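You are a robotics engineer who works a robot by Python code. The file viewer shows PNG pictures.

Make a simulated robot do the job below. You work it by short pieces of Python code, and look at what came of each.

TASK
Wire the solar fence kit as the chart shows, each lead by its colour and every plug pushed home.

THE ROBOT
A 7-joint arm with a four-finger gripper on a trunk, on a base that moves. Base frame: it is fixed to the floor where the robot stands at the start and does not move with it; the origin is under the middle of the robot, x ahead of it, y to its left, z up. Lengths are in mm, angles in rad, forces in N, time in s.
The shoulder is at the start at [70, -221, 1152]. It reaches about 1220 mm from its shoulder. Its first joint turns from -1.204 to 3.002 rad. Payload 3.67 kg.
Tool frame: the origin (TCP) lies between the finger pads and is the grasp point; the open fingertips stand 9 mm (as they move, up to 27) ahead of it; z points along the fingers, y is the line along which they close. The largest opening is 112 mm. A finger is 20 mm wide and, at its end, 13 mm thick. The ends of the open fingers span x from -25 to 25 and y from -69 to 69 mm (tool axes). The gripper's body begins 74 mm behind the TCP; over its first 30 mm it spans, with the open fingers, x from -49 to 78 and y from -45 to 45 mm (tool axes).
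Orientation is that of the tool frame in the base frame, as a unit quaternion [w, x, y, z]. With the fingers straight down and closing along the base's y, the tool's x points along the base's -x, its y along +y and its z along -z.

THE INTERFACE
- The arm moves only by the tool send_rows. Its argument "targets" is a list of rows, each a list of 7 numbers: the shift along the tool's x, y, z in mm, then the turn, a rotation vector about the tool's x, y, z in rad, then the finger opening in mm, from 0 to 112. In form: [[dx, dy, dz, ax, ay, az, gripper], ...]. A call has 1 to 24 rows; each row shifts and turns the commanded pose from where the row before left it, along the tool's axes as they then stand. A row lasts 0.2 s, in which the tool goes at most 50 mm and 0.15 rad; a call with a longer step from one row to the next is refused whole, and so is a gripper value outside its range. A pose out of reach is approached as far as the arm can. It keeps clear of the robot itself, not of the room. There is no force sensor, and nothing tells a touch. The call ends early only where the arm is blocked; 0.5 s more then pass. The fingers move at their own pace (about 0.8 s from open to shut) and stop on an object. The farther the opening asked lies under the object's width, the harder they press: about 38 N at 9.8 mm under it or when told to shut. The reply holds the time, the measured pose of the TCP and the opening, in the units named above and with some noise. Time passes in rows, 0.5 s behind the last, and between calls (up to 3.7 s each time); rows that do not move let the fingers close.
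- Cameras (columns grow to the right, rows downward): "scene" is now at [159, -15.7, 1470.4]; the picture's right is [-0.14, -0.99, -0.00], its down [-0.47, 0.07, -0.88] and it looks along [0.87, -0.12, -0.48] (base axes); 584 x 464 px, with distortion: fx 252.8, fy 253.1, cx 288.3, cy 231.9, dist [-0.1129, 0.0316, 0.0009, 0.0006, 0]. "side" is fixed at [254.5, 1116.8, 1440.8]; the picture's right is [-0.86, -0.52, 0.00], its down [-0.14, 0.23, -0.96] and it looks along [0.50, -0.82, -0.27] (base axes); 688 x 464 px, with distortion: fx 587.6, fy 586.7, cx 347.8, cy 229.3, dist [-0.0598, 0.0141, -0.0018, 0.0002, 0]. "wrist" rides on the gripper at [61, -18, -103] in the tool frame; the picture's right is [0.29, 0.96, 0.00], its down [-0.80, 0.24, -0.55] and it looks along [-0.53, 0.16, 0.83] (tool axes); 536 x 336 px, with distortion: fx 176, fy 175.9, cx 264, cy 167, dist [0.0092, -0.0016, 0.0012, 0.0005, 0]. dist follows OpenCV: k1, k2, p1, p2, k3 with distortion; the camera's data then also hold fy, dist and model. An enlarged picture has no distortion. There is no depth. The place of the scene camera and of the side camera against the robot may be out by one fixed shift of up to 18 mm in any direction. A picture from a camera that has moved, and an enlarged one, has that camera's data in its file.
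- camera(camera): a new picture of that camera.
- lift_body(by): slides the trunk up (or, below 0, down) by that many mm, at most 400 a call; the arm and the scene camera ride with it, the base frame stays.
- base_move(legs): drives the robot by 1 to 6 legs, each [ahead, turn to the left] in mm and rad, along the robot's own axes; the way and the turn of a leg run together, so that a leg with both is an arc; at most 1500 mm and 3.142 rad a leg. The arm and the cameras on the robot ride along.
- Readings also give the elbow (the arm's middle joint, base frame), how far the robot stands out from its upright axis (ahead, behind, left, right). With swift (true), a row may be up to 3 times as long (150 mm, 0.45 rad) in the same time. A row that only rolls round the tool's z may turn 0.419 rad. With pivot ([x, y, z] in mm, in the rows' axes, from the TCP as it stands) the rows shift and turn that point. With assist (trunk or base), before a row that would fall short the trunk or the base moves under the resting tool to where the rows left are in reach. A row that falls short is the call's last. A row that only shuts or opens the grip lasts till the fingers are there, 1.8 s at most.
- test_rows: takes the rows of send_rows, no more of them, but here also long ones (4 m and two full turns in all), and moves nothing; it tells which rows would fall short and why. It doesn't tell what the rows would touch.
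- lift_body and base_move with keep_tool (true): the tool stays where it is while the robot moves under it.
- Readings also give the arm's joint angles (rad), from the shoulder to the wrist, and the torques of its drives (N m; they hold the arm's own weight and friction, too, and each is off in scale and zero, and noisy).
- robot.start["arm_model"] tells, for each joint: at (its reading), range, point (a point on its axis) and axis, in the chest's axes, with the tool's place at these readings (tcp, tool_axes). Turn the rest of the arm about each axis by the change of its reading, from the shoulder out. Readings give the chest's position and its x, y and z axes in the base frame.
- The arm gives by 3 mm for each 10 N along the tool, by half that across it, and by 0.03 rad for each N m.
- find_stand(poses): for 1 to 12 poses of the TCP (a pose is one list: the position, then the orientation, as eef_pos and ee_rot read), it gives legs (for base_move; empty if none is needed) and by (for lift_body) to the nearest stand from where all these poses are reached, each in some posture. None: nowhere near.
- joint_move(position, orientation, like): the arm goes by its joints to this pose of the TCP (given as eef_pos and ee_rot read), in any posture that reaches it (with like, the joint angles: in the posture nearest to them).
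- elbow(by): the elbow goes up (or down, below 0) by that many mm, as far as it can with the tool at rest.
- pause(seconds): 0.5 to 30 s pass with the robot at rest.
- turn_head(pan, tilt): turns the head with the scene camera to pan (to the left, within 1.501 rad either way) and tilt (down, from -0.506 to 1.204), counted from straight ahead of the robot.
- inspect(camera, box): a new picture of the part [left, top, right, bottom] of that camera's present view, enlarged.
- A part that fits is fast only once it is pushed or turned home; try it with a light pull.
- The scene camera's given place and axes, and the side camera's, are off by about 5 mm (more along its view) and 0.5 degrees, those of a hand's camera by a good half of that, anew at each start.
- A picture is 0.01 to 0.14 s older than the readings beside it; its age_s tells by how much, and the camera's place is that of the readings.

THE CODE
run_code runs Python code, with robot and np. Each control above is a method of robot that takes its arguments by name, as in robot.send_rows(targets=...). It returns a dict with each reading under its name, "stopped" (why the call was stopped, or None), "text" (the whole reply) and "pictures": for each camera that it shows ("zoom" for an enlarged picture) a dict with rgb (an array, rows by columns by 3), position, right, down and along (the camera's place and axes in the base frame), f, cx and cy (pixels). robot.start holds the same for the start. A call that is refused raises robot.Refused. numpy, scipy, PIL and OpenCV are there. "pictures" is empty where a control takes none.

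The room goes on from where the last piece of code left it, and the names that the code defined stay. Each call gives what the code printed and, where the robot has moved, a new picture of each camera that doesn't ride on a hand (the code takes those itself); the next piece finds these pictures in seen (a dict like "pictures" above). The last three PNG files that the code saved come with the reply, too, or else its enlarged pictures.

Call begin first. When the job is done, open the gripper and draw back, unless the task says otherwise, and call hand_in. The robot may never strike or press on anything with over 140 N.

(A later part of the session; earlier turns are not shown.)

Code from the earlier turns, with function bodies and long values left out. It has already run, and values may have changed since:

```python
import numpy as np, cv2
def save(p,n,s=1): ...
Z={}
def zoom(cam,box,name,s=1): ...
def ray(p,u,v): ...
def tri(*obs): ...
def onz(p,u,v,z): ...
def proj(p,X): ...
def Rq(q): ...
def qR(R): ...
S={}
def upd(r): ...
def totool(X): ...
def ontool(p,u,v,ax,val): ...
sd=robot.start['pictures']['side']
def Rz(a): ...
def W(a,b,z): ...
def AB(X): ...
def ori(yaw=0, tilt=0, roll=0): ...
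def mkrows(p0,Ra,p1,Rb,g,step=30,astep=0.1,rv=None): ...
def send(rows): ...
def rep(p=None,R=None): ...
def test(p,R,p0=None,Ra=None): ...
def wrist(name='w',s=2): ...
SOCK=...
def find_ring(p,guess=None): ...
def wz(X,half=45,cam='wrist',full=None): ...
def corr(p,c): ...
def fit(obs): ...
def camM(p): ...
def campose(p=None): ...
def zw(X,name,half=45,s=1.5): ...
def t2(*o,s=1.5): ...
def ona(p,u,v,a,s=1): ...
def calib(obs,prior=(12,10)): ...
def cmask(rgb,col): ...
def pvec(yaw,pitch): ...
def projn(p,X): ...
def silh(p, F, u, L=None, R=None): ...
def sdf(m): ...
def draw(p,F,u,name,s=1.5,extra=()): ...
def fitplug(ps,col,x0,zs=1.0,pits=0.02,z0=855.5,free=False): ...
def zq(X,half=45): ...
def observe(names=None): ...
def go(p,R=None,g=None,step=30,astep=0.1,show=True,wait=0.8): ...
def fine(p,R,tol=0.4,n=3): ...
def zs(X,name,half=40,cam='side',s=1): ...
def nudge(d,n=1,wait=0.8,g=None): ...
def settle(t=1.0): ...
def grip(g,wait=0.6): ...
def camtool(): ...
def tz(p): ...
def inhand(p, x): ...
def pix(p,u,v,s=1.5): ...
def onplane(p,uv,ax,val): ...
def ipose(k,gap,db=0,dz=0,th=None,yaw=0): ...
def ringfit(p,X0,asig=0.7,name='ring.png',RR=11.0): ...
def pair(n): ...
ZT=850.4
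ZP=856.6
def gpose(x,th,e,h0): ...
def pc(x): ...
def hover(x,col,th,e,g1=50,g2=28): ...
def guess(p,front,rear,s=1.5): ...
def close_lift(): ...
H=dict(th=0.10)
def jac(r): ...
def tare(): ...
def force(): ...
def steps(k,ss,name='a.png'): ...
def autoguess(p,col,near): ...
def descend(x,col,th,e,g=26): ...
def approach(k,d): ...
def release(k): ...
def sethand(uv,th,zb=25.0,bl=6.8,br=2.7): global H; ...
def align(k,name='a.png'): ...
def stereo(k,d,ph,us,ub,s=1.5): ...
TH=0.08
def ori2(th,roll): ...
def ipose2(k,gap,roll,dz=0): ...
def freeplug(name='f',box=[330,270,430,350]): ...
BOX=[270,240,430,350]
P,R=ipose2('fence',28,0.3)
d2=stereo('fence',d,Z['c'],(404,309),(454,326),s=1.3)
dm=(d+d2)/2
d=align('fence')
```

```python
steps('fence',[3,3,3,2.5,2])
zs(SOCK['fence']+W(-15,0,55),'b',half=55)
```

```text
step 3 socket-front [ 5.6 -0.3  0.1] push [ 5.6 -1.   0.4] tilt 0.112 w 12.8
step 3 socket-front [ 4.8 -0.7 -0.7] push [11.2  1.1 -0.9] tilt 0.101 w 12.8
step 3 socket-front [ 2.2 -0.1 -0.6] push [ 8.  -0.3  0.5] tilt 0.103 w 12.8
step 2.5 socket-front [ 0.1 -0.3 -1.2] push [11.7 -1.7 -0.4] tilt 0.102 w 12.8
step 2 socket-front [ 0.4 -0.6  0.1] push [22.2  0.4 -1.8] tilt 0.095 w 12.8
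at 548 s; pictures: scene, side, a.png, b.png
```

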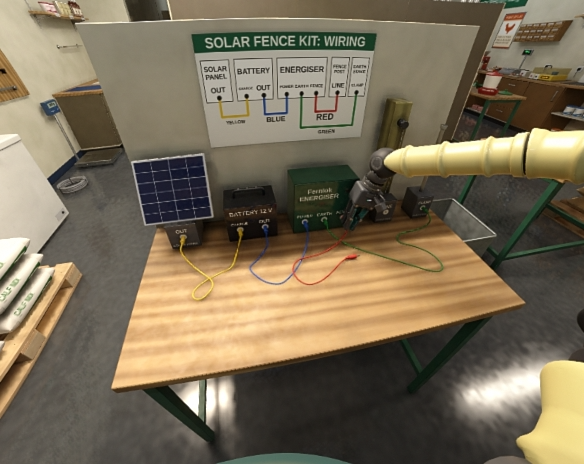

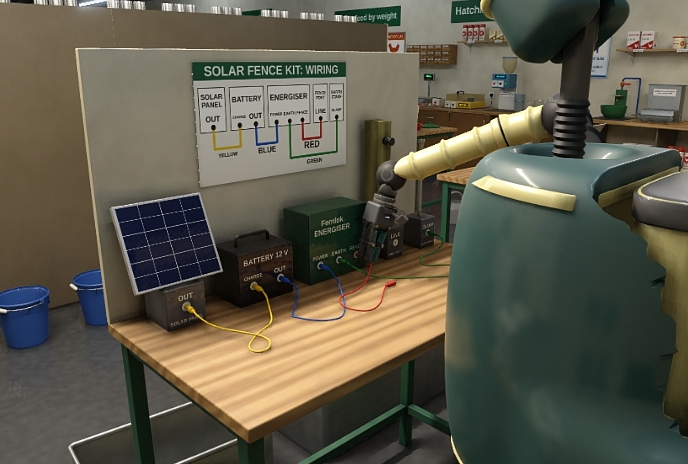

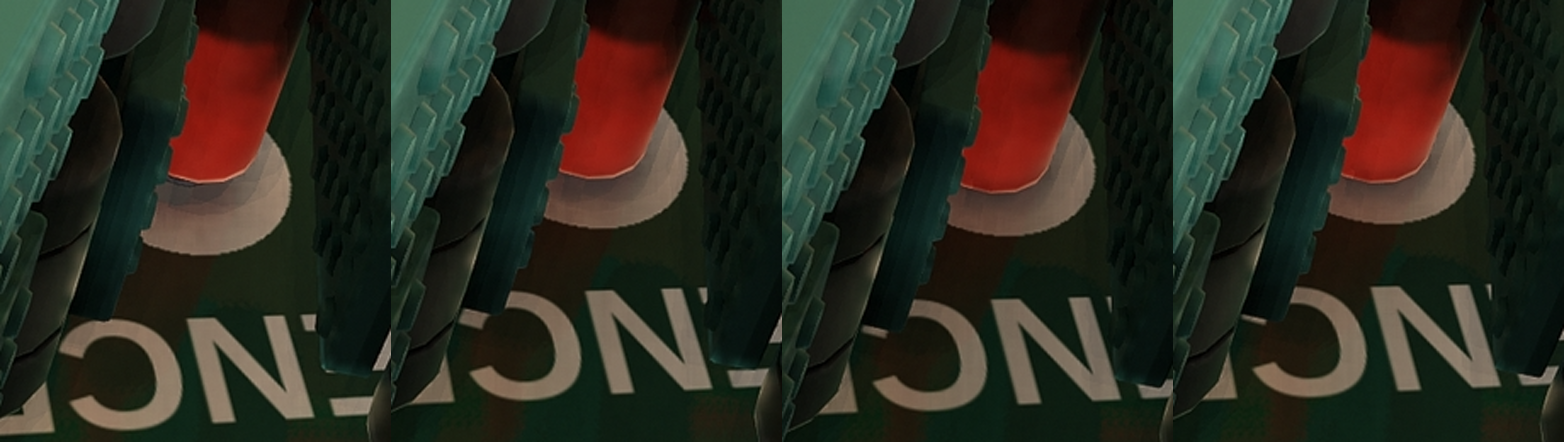

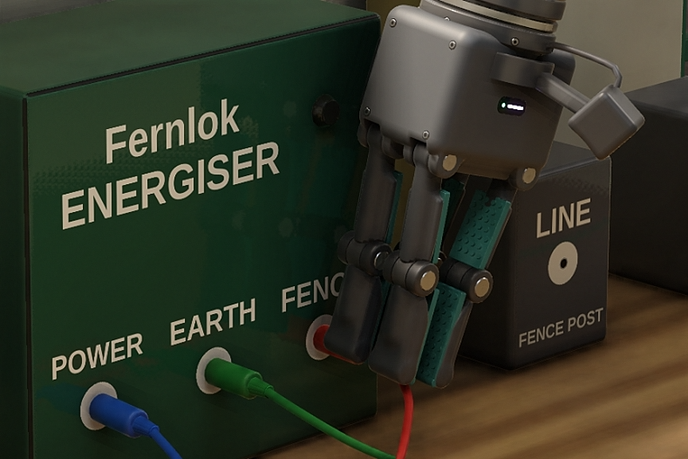

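```python
steps('fence',[-7,-2,2],'c.png')
grip(30); nudge([-8,-1.2,4],n=2); nudge([-8,-6,20],n=2); nudge([-40,-18,60],n=4)
go(W(955,20,1010),ori(-0.6,TH),g=60)
go(W(948,45,960),ori(-1.6,TH))
p=zq(W(948,20,ZP),half=90); Z['a']=p; save(p,'a.png',1.5)
x=fitplug([p],'r',autoguess(p,'r',W(948,15,ZP)),z0=ZP,zs=0.2)
wrist()
```

```text
step -7 socket-front [ 0.9 -0.8 -0.5] push [-3.3 -0.4  0.3] tilt 0.110 w 12.8
step -2 socket-front [ 0.1 -0.6 -0.2] push [-8.3 -0.9  0. ] tilt 0.114 w 12.8
step 2 socket-front [ 0.3 -0.7 -0.3] push [-3.5 -1.6  0.7] tilt 0.111 w 12.8
w 29.4
moved [-7.1 -0.6  3.4] tcp [1053.9  -20.1  922.4] enc [1054.4  -19.5  922.3] w 29.4 tq [36.52, -15.57, 16.23, -5.92, -0.15, 0.51, 0.28]
moved [-8.4 -6.8 21.1] tcp [1045.6  -26.9  943.5] enc [1046.2  -25.8  943.9] w 29.4 tq [35.57, -17.38, 16.32, -6.31, -0.12, 0.53, 0.17]
moved [-39.8 -17.9  59.1] tcp [1005.8  -44.8 1002.5] enc [1005.3  -43.9 1003. ] w 29.4 tq [31.55, -21.56, 16.89, -5.93, -0.19, 0.5, 0.26]
tcp [ 956.    19.7 1009.1] w 59.8 err [ 1.  -0.3 -0.9] rot(mrad) [-0.2 -1.9  0.6] q [2.53, 0.81, 0.47, 2.0, -1.18, -1.08, 1.36]
tcp [946.3  46.1 960.8] w 59.8 err [-1.7  1.1  0.8] rot(mrad) [-0.7  5.  -7.7] q [2.5, 0.62, 0.34, 2.0, -1.06, -0.93, 2.36]
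plug front [953.   -6.  856.6] yaw -1.551 pitch 0.000 [] median res 0.06
at 564 s; pictures: scene, side, a.png, fit.png, w.png
```

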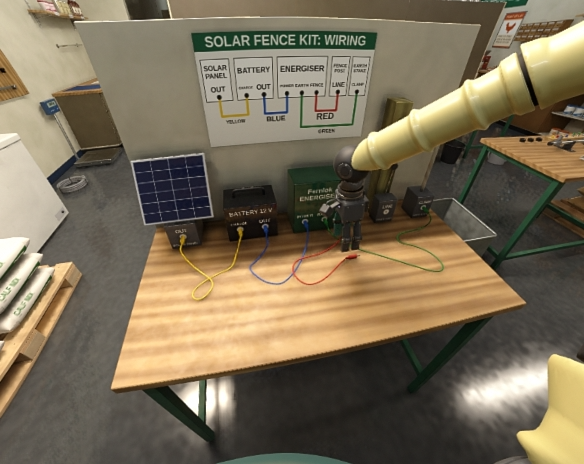

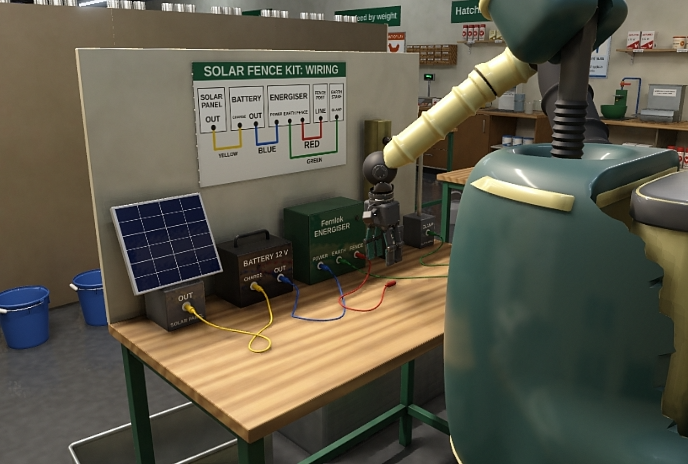

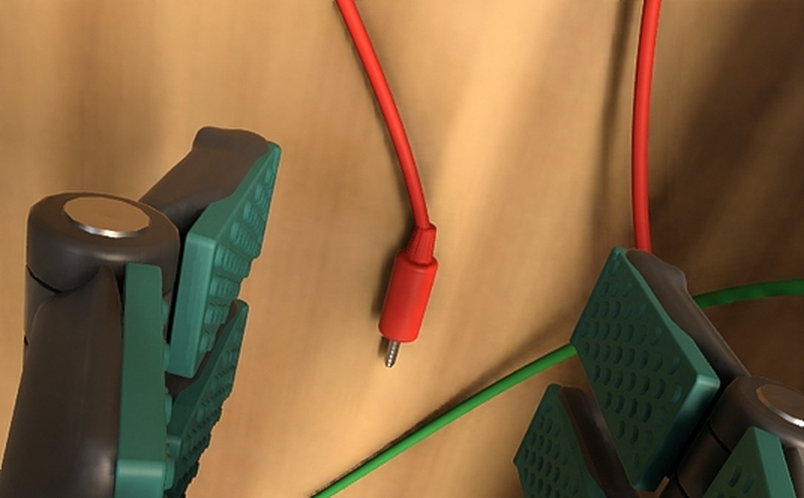

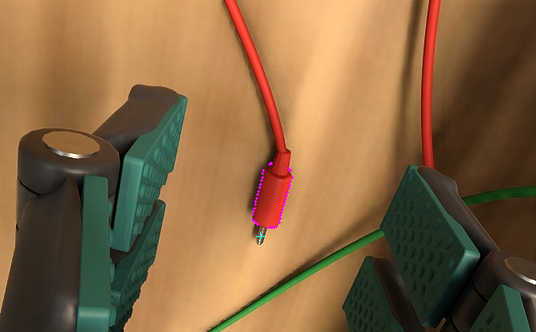

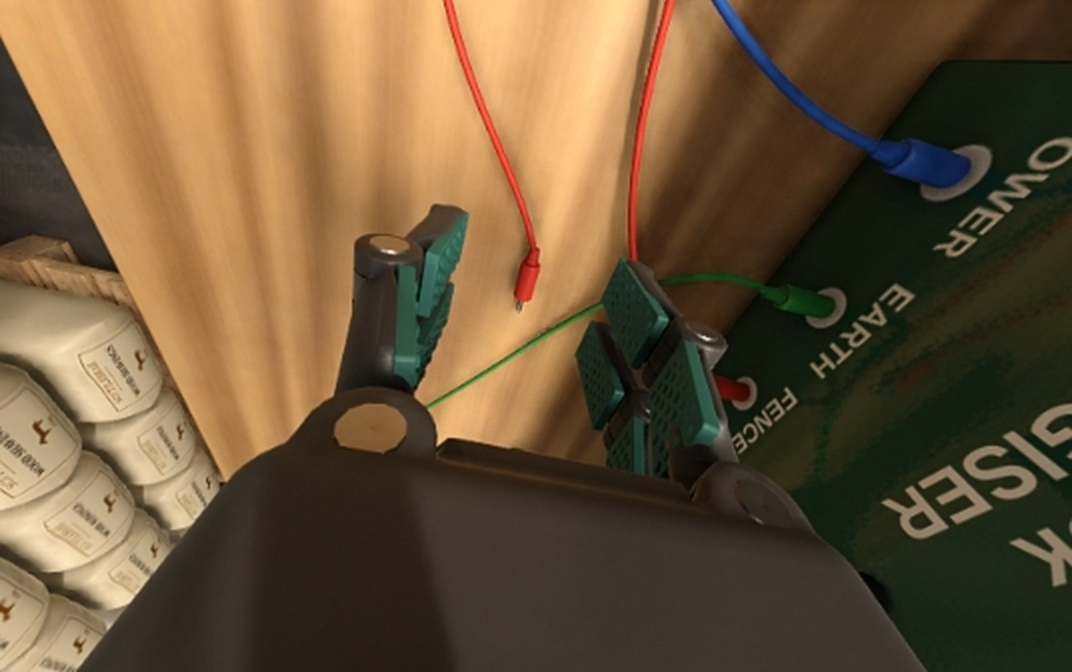

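```python
u=pvec(x[3],0); lat=np.cross([0,0,1],u)
for n,uv,z in [('own',(424,225),4),('own',(408,160),2),('own',(388,110),2),('own',(365,50),2),('other',(643,240),12),('other',(641,120),8),('green',(560,353),4),('green',(440,422),2)]:
    Q=onz(Z['a'],*pix(0,*uv),ZT+z)-W(*x[:3]); print(n,'along %.1f lateral %.1f'%(Q@u,Q@lat))
zoom('side',[360,110,420,265],'s4'); zoom('scene',[350,90,430,230],'c4')
```

```text
own along -34.7 lateral -0.4
own along -51.1 lateral -9.1
own along -62.8 lateral -17.3
own along -75.7 lateral -26.1
other along -49.0 lateral 58.6
other along -78.0 lateral 46.0
green along -3.2 lateral 52.4
green along 35.4 lateral 23.1
at 564 s; pictures: s4.png, c4.png
```

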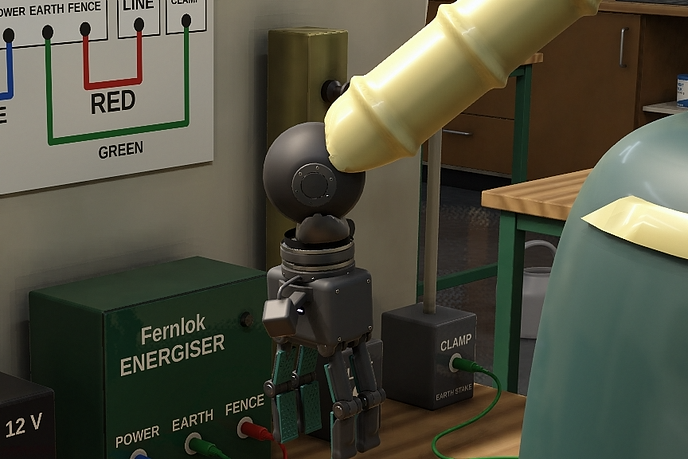

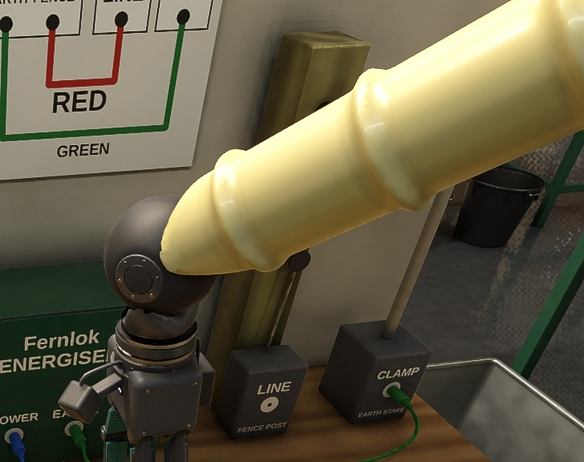

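```python
Xi,e=tri((sd,391,187),(Z['c2'],376,132)); print('insulator rel. LINE',AB(Xi-np.array([1030,-455,901.8])),e)
E=13; TH=0.07
x=hover(x,'r',TH,E,g1=50,g2=46)
x=descend(x,'r',TH,E,g=46)
zw(pc(x),'a',half=70)
```

```text
insulator rel. LINE [ 22.6   1.5 175.2] [1.4, 1.4]
tcp [953.1  34.6 924.3] w 49.7 err [0.9 0.9 0.2] rot(mrad) [1.9 3.5 2.5] q [2.44, 0.63, 0.33, 1.99, -1.1, -0.88, 2.3]
plug front [955.   -4.4 856.6] yaw -1.544 pitch -0.000 [] median res 0.10
tcp [952.6  34.6 894.8] w 45.4 err [-1.4 -0.8 -0.3] rot(mrad) [ 0.3 -2.9  5.8] q [2.4, 0.62, 0.32, 1.99, -1.15, -0.83, 2.33]
plug front [954.2  -4.8 856.6] yaw -1.543 pitch -0.001 [] median res 0.10
in tool [-37.2   0.4  40.5]
tcp [952.   35.4 883.2] w 45.4 err [-0.   0.4  0.1] rot(mrad) [ 2.1 -3.5 -5.2] q [2.38, 0.62, 0.31, 1.99, -1.16, -0.81, 2.34]
moved [ 2.1 -0.4 -4.8] tcp [954.2  35.  878.4] enc [954.4  34.5 879. ] w 45.5 tq [34.87, -10.99, 9.9, -6.34, -0.39, 0.36, 0.32]
press 1.7 bench z 849.7
moved [-0.   0.1 -0. ] tcp [954.2  35.1 878.4] enc [954.4  34.6 879. ] w 45.5 tq [34.78, -11.84, 10.0, -6.07, -0.4, 0.24, 0.27]
plug front [954.9  -4.4 856.6] yaw -1.547 pitch -0.001 [] median res 0.15
in tool [-38.4  -0.   23.9] [-99.8   0.1   6.9]
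at 572 s; pictures: scene, side, fit.png, a.png
```

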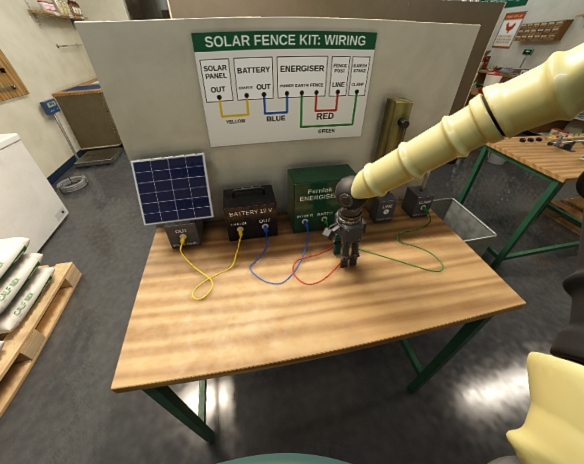

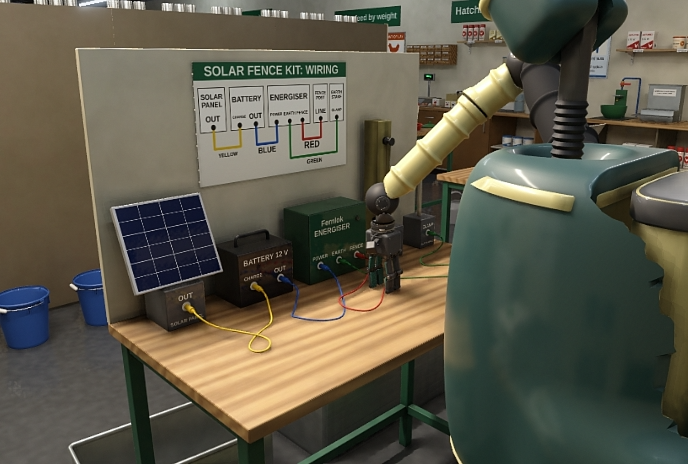

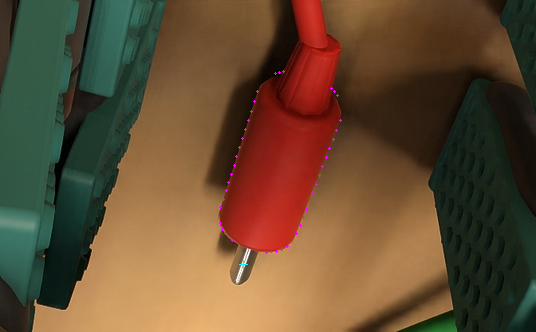

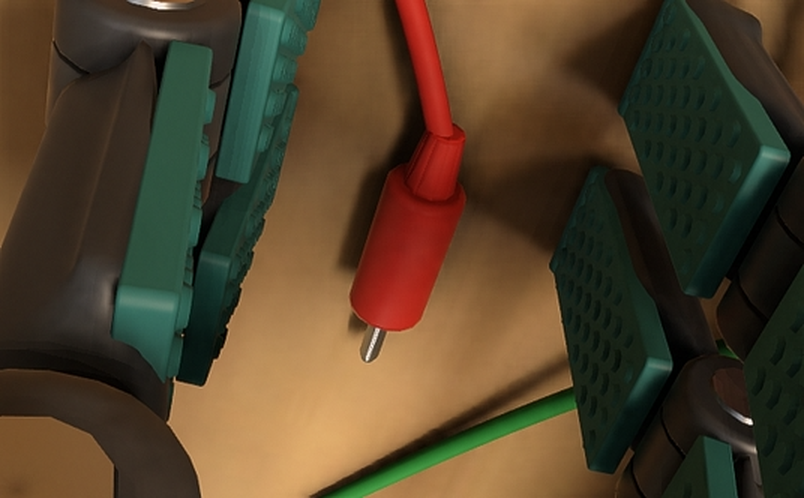

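```python
for g in (36,27,19): grip(g,wait=0.5)
p=zq(pc(x)); x=fitplug([p],'r',x[[0,1,3]],z0=ZP,zs=0.2); print(inhand(p,x)[0],inhand(p,x)[1]*100)
zs(S['p']+S['R']@np.array([-10,0,15]),'b',half=30,cam='scene',s=1.3)
```

```text
w 35.5
w 26.3
w 19.3
plug front [956.1  -7.3 856.6] yaw -1.617 pitch -0.000 [] median res 0.23
[-40.4   1.8  24.4] [-99.5  -7.2   6.9]
at 576 s; pictures: scene, side, fit.png, b.png
```

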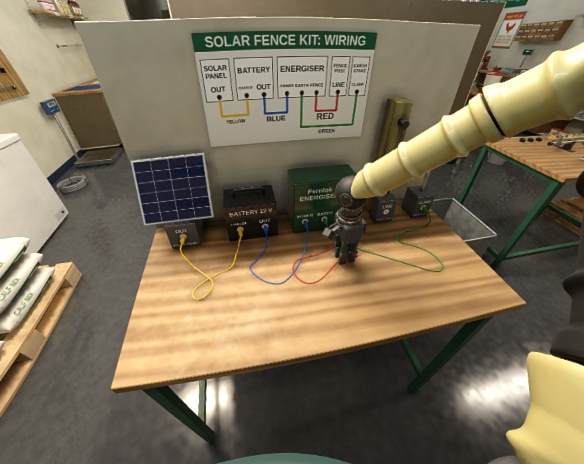

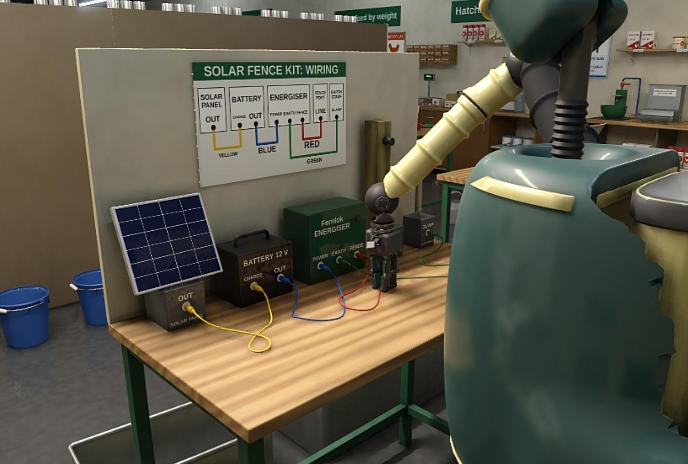

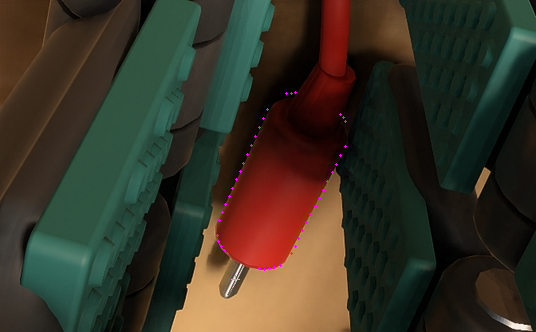

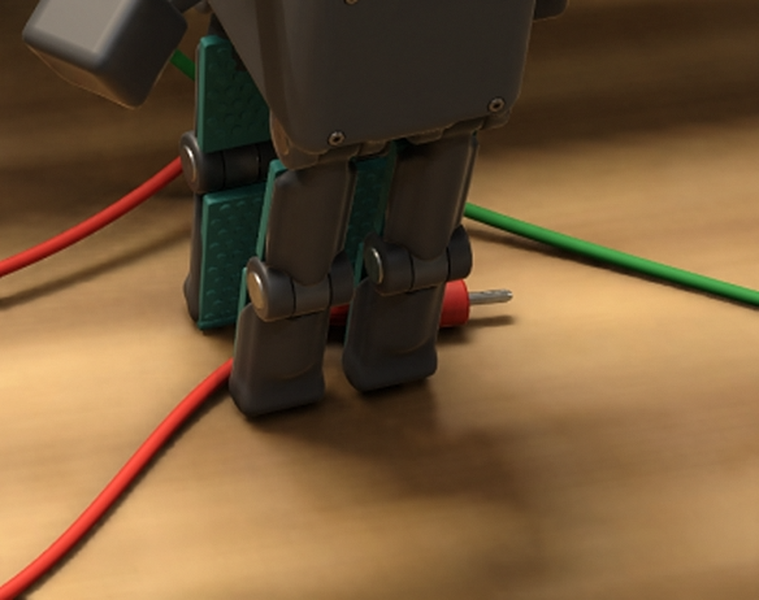

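```python
grip(0); nudge([0,0,25],n=3)
pin=zq(S['p']+S['R']@np.array([-40,0,22])); Z['pin']=pin; save(pin,'a.png',1.5)
zs(S['p']+S['R']@np.array([-20,0,15]),'b',half=30,cam='scene',s=1.3)
```

```text
w 13.0
moved [ 0.6  1.1 23.8] tcp [954.2  35.3 902. ] enc [954.4  34.1 901.7] w 13.0 tq [36.26, -12.25, 10.56, -7.24, -0.54, 0.11, 0.3]
at 578 s; pictures: scene, side, a.png, b.png
```

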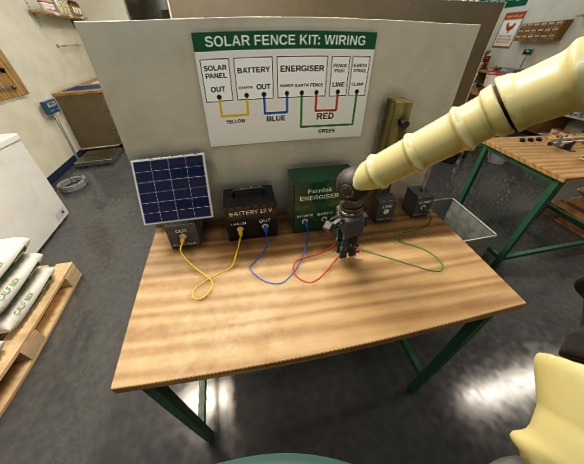

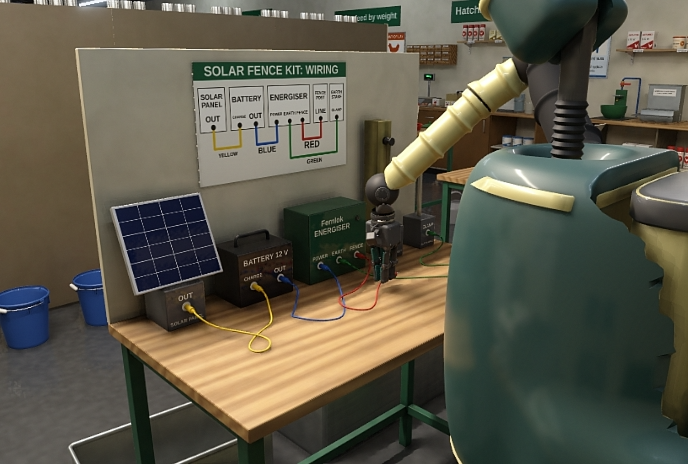

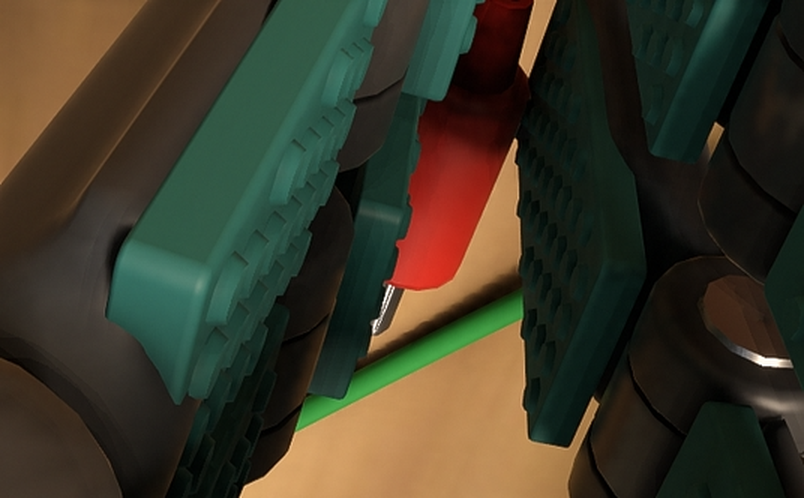

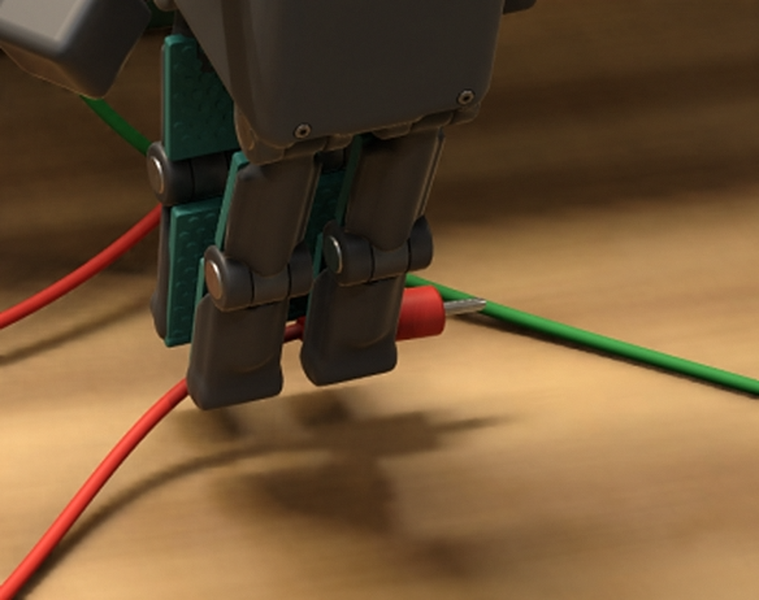

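```python
sethand((379,323),0.075,zb=25.8,bl=12,br=2)
go(W(930,-30,960),ori(-1.2,TH),step=15)
go(W(945,-160,965),ori(-0.3,TH),step=15)
P,R=ipose('line',70,dz=15); go(P,R,step=12)
P,R=ipose('line',32); go(P,R,step=12,wait=1.5)
d=align('line')
zs(SOCK['line']+W(-20,0,5),'b',half=25,cam='scene',s=1.5)
zs(SOCK['line']+W(-20,0,5),'c',half=30,s=1.3)
```

```text
{'th': 0.075, 'br': 2, 'B': array([-54.9,   0.2,  25.8]), 'F': array([-42.9,   0.2,  24.9])}
tcp [929.3 -30.3 961.7] w 13.0 err [-0.7 -0.3  1.7] rot(mrad) [-2.1 -3.4 -4.4] q [2.57, 0.8, 0.28, 2.03, -1.18, -0.98, 1.9]
tcp [ 945.6 -161.5  964.4] w 13.4 err [ 0.6 -1.5 -0.6] rot(mrad) [-6.3  4.7  2.5] q [2.62, 1.06, 0.27, 1.88, -1.27, -1.13, 0.77]
tcp [ 991.8 -181.1  935.5] w 13.4 err [-0.4  1.5  0.3] rot(mrad) [ 3.6 -8.3  5.7] q [2.47, 1.05, 0.36, 1.75, -1.24, -1.07, 0.39]
tcp [1030.7 -182.8  920.3] w 13.4 err [ 0.5 -0.2  0. ] rot(mrad) [ 4.9  1.6 -4.8] q [2.36, 0.99, 0.41, 1.65, -1.18, -1.04, 0.34]
socket-ball [19.5  0.9  1.7]  tip gap 17.5 ring vs map [0.3 0.4 2.6] 80 res 0.03
at 590 s; pictures: scene, side, a.png, b.png, c.png
```

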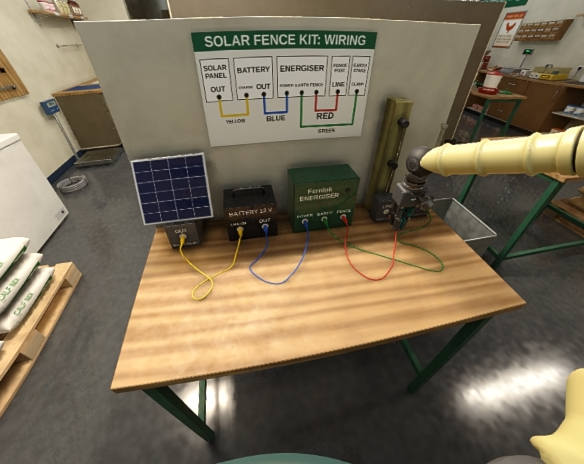

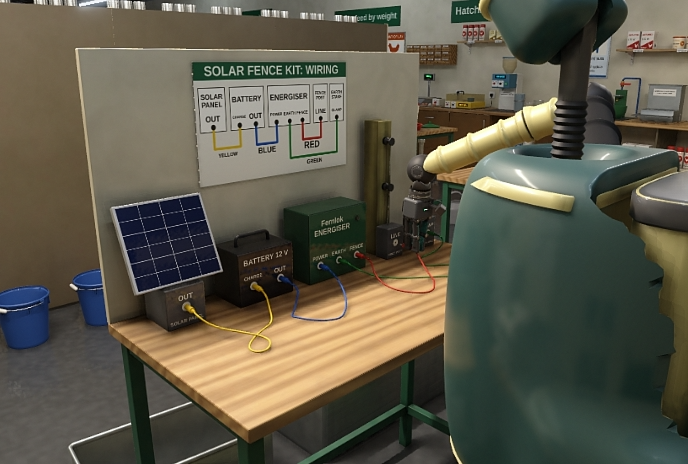

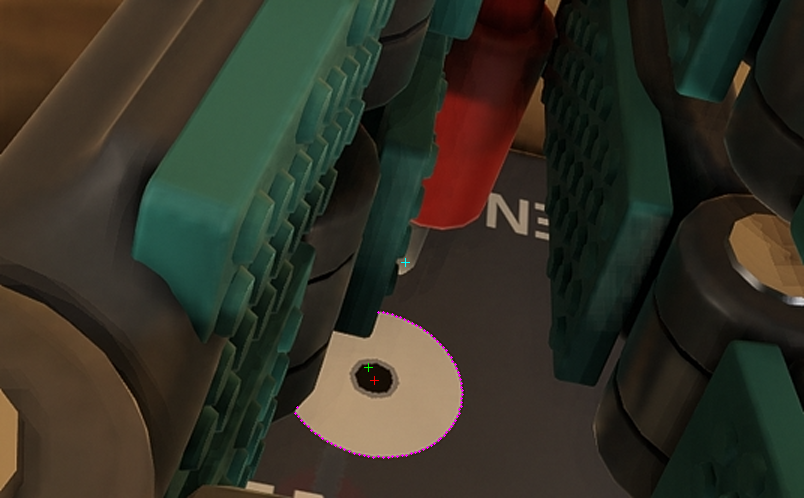

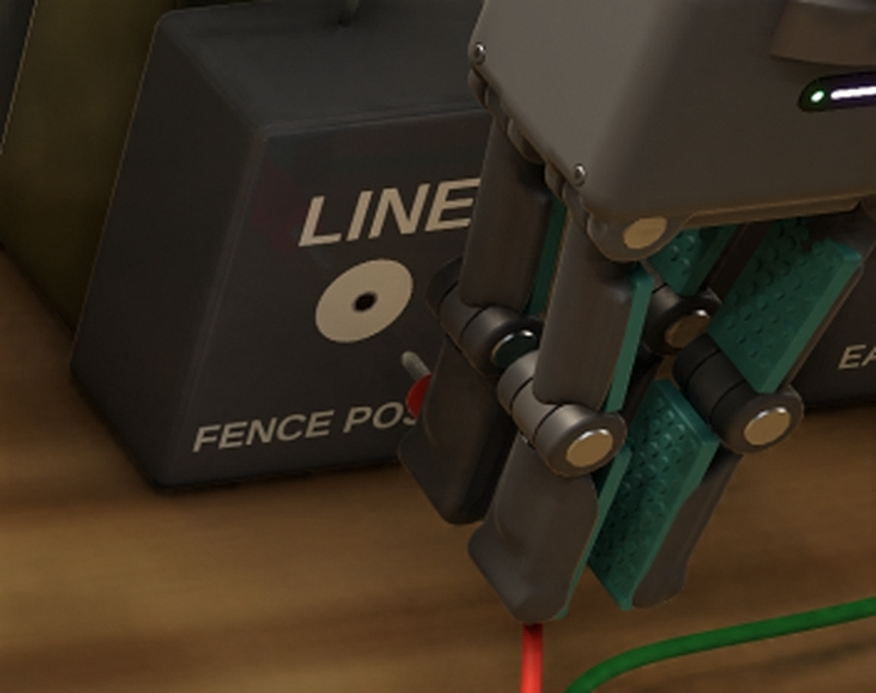

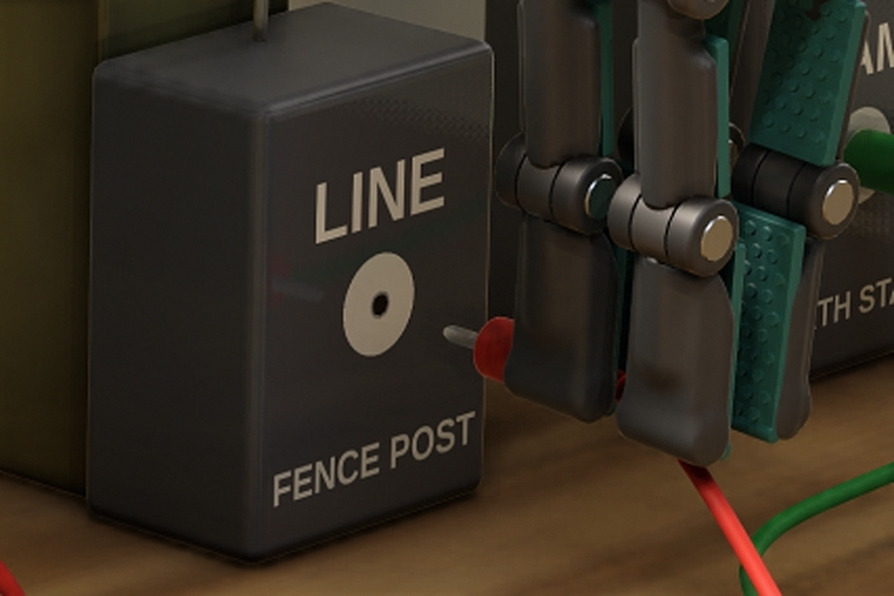

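```python
Z['pin']=Z['al']; sethand((403,263),0.075,zb=25.8,bl=12,br=2)
d=align('line')
d1=stereo('line',d,Z['b'],(365,301),(409,359)); d2=stereo('line',d,Z['c'],(380,303),(451,333),s=1.3)
dm=(d1+d2)/2
Bw=S['p']+S['R']@H['B']; R=ori(0.045,0.075); P=Bw+W(dm[0]-10,dm[1],dm[2])-R@H['B']
go(P,R,step=4,astep=0.02,wait=1.5)
d=align('line')
zs(SOCK['line']+W(-20,0,5),'b',half=25,cam='scene',s=1.5)
zs(SOCK['line']+W(-20,0,5),'c',half=30,s=1.3)
```

```text
{'th': 0.075, 'br': 2, 'B': array([-55.1,  -0. ,  25.8]), 'F': array([-43.2,  -0. ,  24.9])}
socket-ball [19.2  1.   1.7]  tip gap 17.2 ring vs map [0.3 0.4 2.6] 80 res 0.03
stereo [18.9  1.   2.1] res [ 0.3  1.3 -0.1  0.6]
stereo [18.6  1.   2.4] res [0.5 0.6 0.  0.4]
tcp [1038.5 -184.8  922.1] w 13.4 err [-1.  -0.2 -0.4] rot(mrad) [ 1.1  5.4 -3.4] q [2.34, 0.98, 0.43, 1.62, -1.17, -1.05, 0.28]
socket-ball [11.4  0.3 -1. ]  tip gap 9.4 ring vs map [-0.2  0.1  0.6] 68 res 0.02
at 592 s; pictures: scene, side, a.png, b.png, c.png
```

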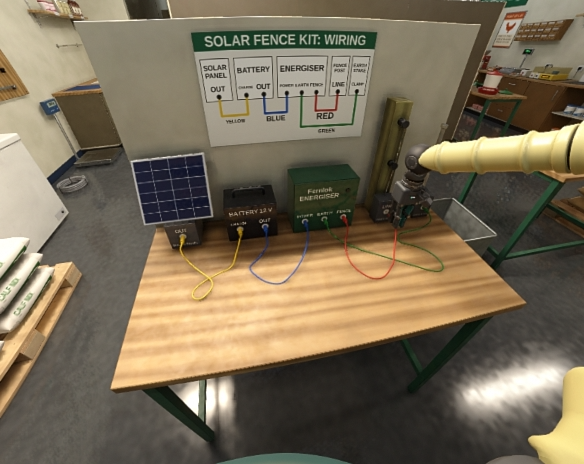

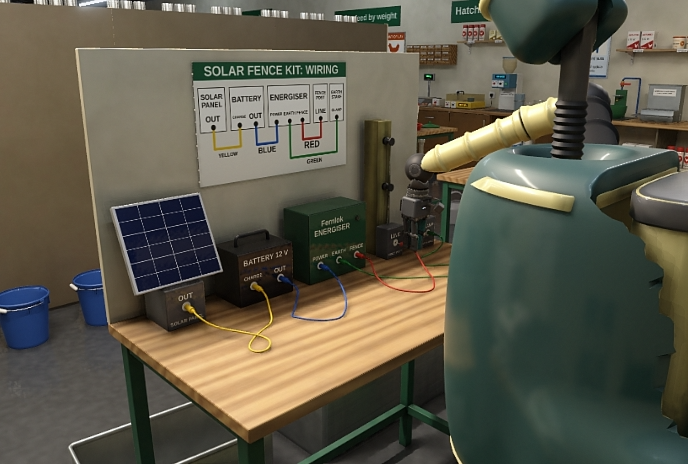

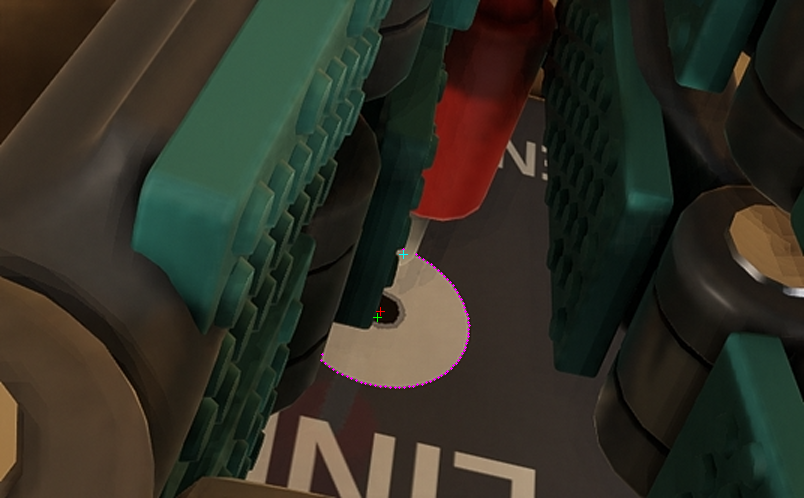

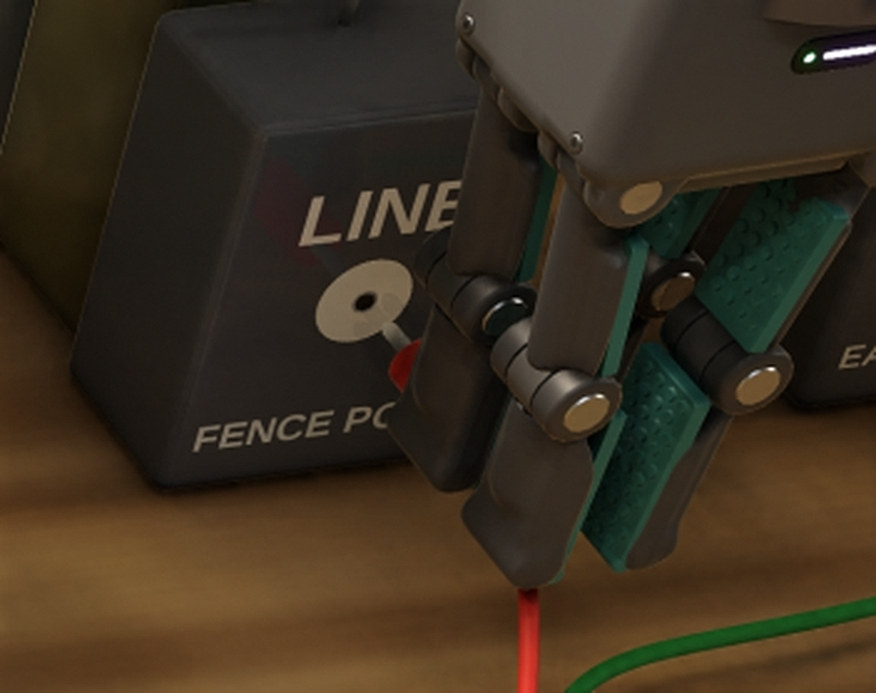

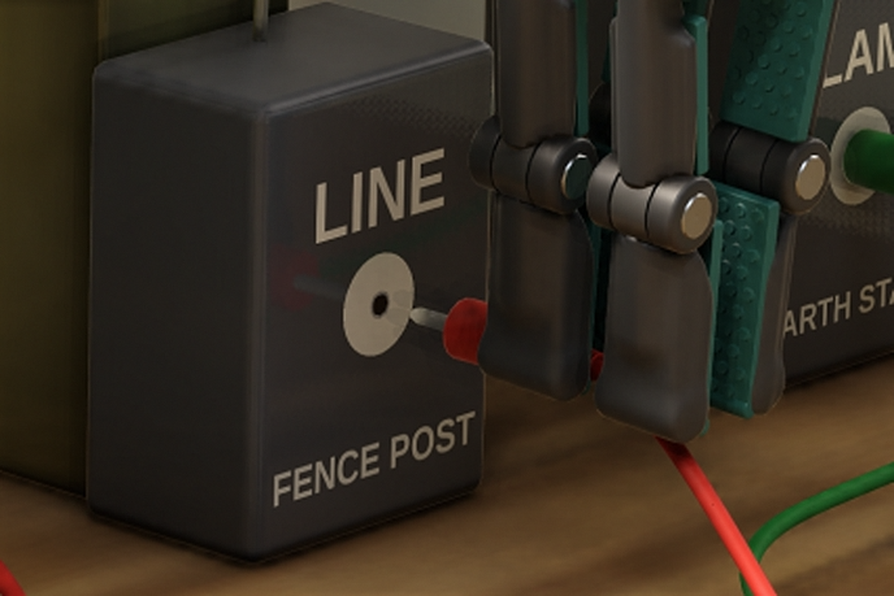

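```python
d1=stereo('line',d,Z['b'],(365,301),(389,330)); d2=stereo('line',d,Z['c'],(380,303),(418,315),s=1.3)
dm=(d1+d2)/2
nudge([dm[0]-5,dm[1],dm[2]],n=3,wait=1.5); d=align('line')
zs(SOCK['line']+W(-20,0,5),'c',half=30,s=1.3)
```

```text
stereo [10.4  0.1  0.1] res [ 0.4  1.5 -0.1  0.7]
stereo [10.2  0.1  0.2] res [0.5 0.6 0.  0.4]
moved [6.3 0.3 0.2] tcp [1044.9 -184.5  922.3] enc [1045.  -183.6  922.4] w 13.4 tq [35.18, -21.44, 14.32, -7.57, -0.53, 0.23, 0.24]
socket-ball [ 5.4  0.3 -0.6]  tip gap 3.4 ring vs map [ 0.  -0.3  1.1] 68 res 0.03
at 594 s; pictures: scene, side, a.png, c.png
```

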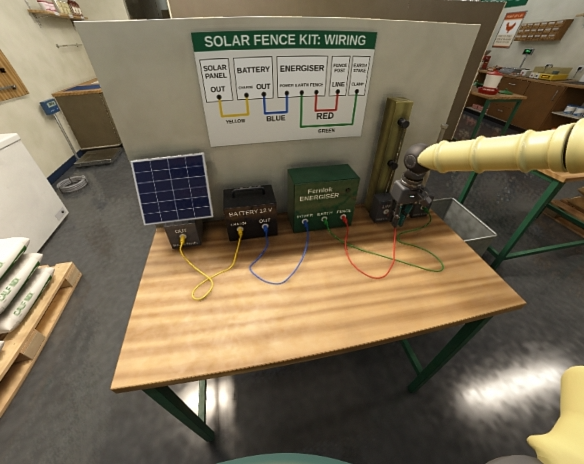

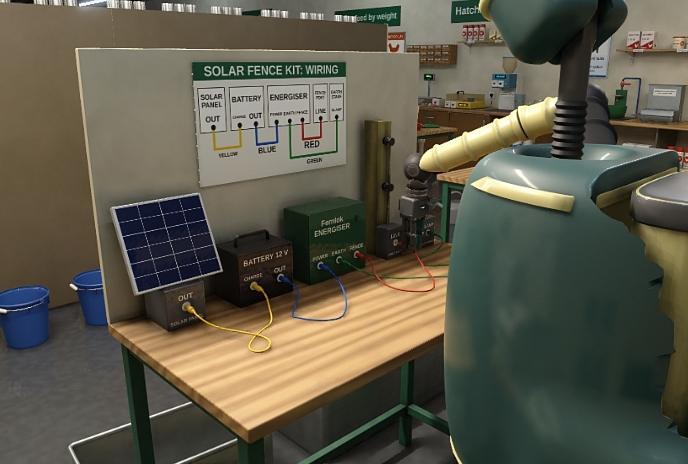

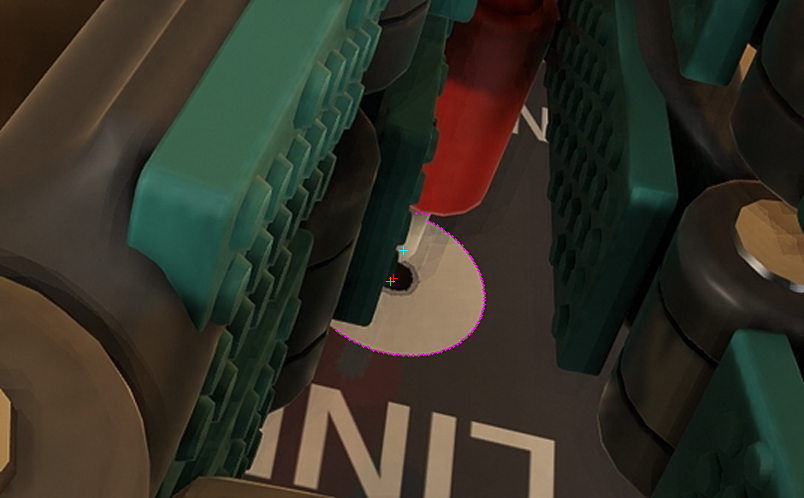

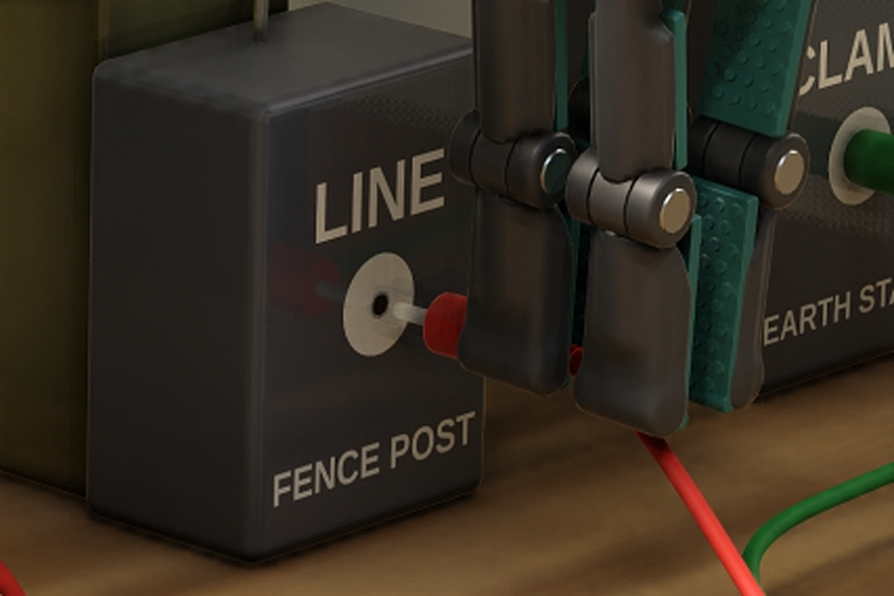

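```python
nudge([1,0.3,0]); tare()
steps('line',[3,3,3])
zs(SOCK['line']+W(-20,0,5),'c',half=30,s=1.3)
```

```text
moved [ 0.6 -0.3 -0.3] tcp [1045.5 -184.8  922. ] enc [1045.2 -184.   922.2] w 13.4 tq [35.81, -20.94, 14.83, -7.36, -0.51, 0.2, 0.22]
step 3 socket-front [12.5 -0.9 -1.4] push [ 0.5 -0.3 -0.5] tilt 0.070 w 12.7
step 3 socket-front [10.2 -0.9 -2.1] push [2.5 1.2 0. ] tilt 0.069 w 12.7
step 3 socket-front [ 8.7  0.1 -1.3] push [ 3.  -0.4  0.5] tilt 0.067 w 12.7
at 600 s; pictures: scene, side, a.png, c.png
```

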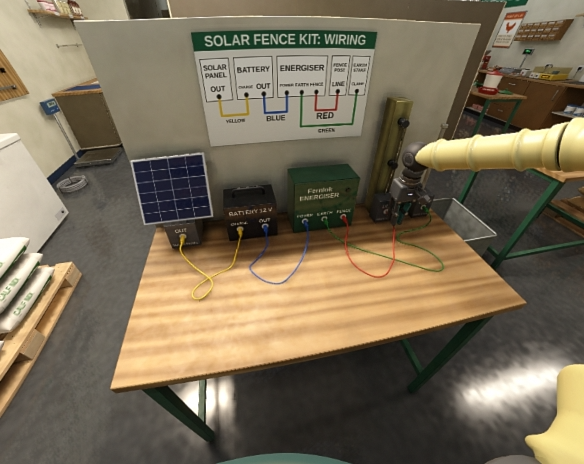

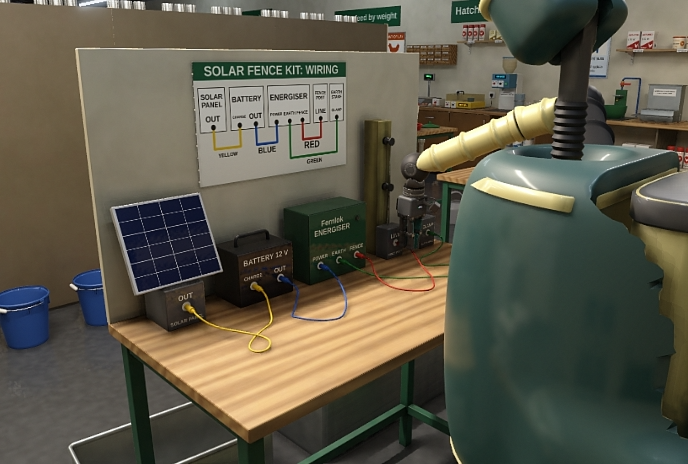

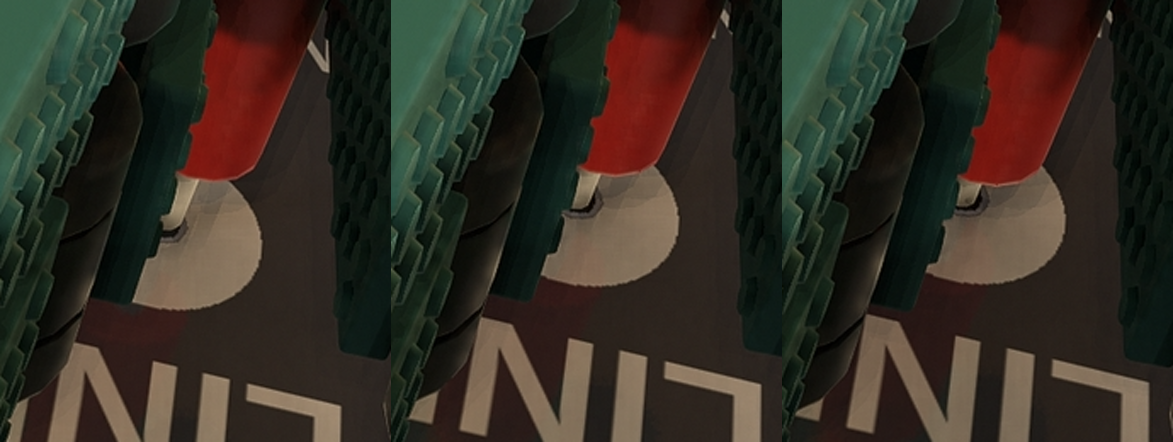

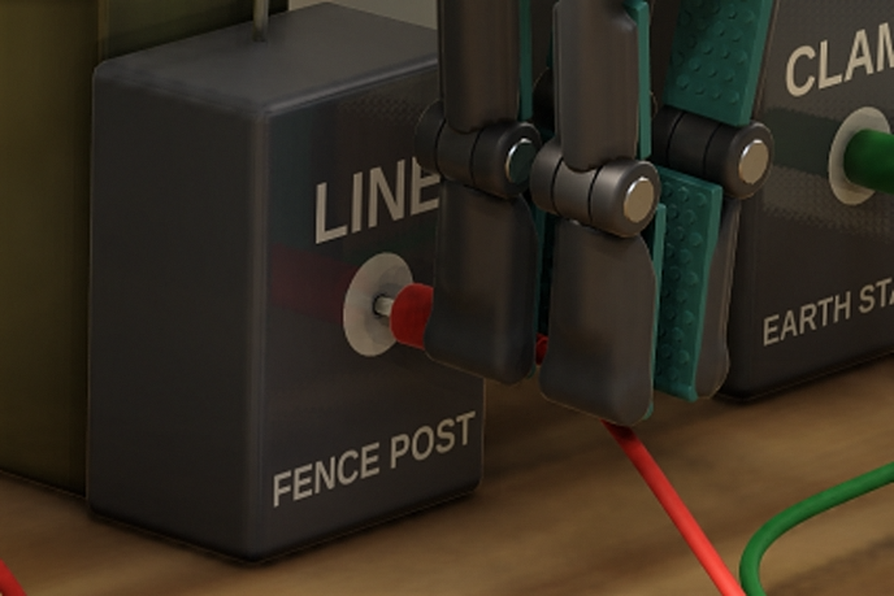

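```python
steps('line',[3,3,3,2.5,2])
zs(SOCK['line']+W(-20,0,5),'c',half=30,s=1.3)
```

```text
step 3 socket-front [ 5.6  0.2 -1.4] push [ 6.3 -1.1  0.7] tilt 0.064 w 12.7
step 3 socket-front [ 4.   0.7 -1.3] push [12.   2.1 -1.3] tilt 0.066 w 12.7
step 3 socket-front [ 0.1  0.2 -1.3] push [ 8.3 -0.6 -0.5] tilt 0.068 w 12.7
step 2.5 socket-front [ 0.   0.8 -1.3] push [15.6 -0.2 -1. ] tilt 0.062 w 12.7
step 2 socket-front [ 0.1  0.6 -1.6] push [21.8 -0.5 -2.4] tilt 0.059 w 12.7
at 607 s; pictures: scene, side, a.png, c.png
```

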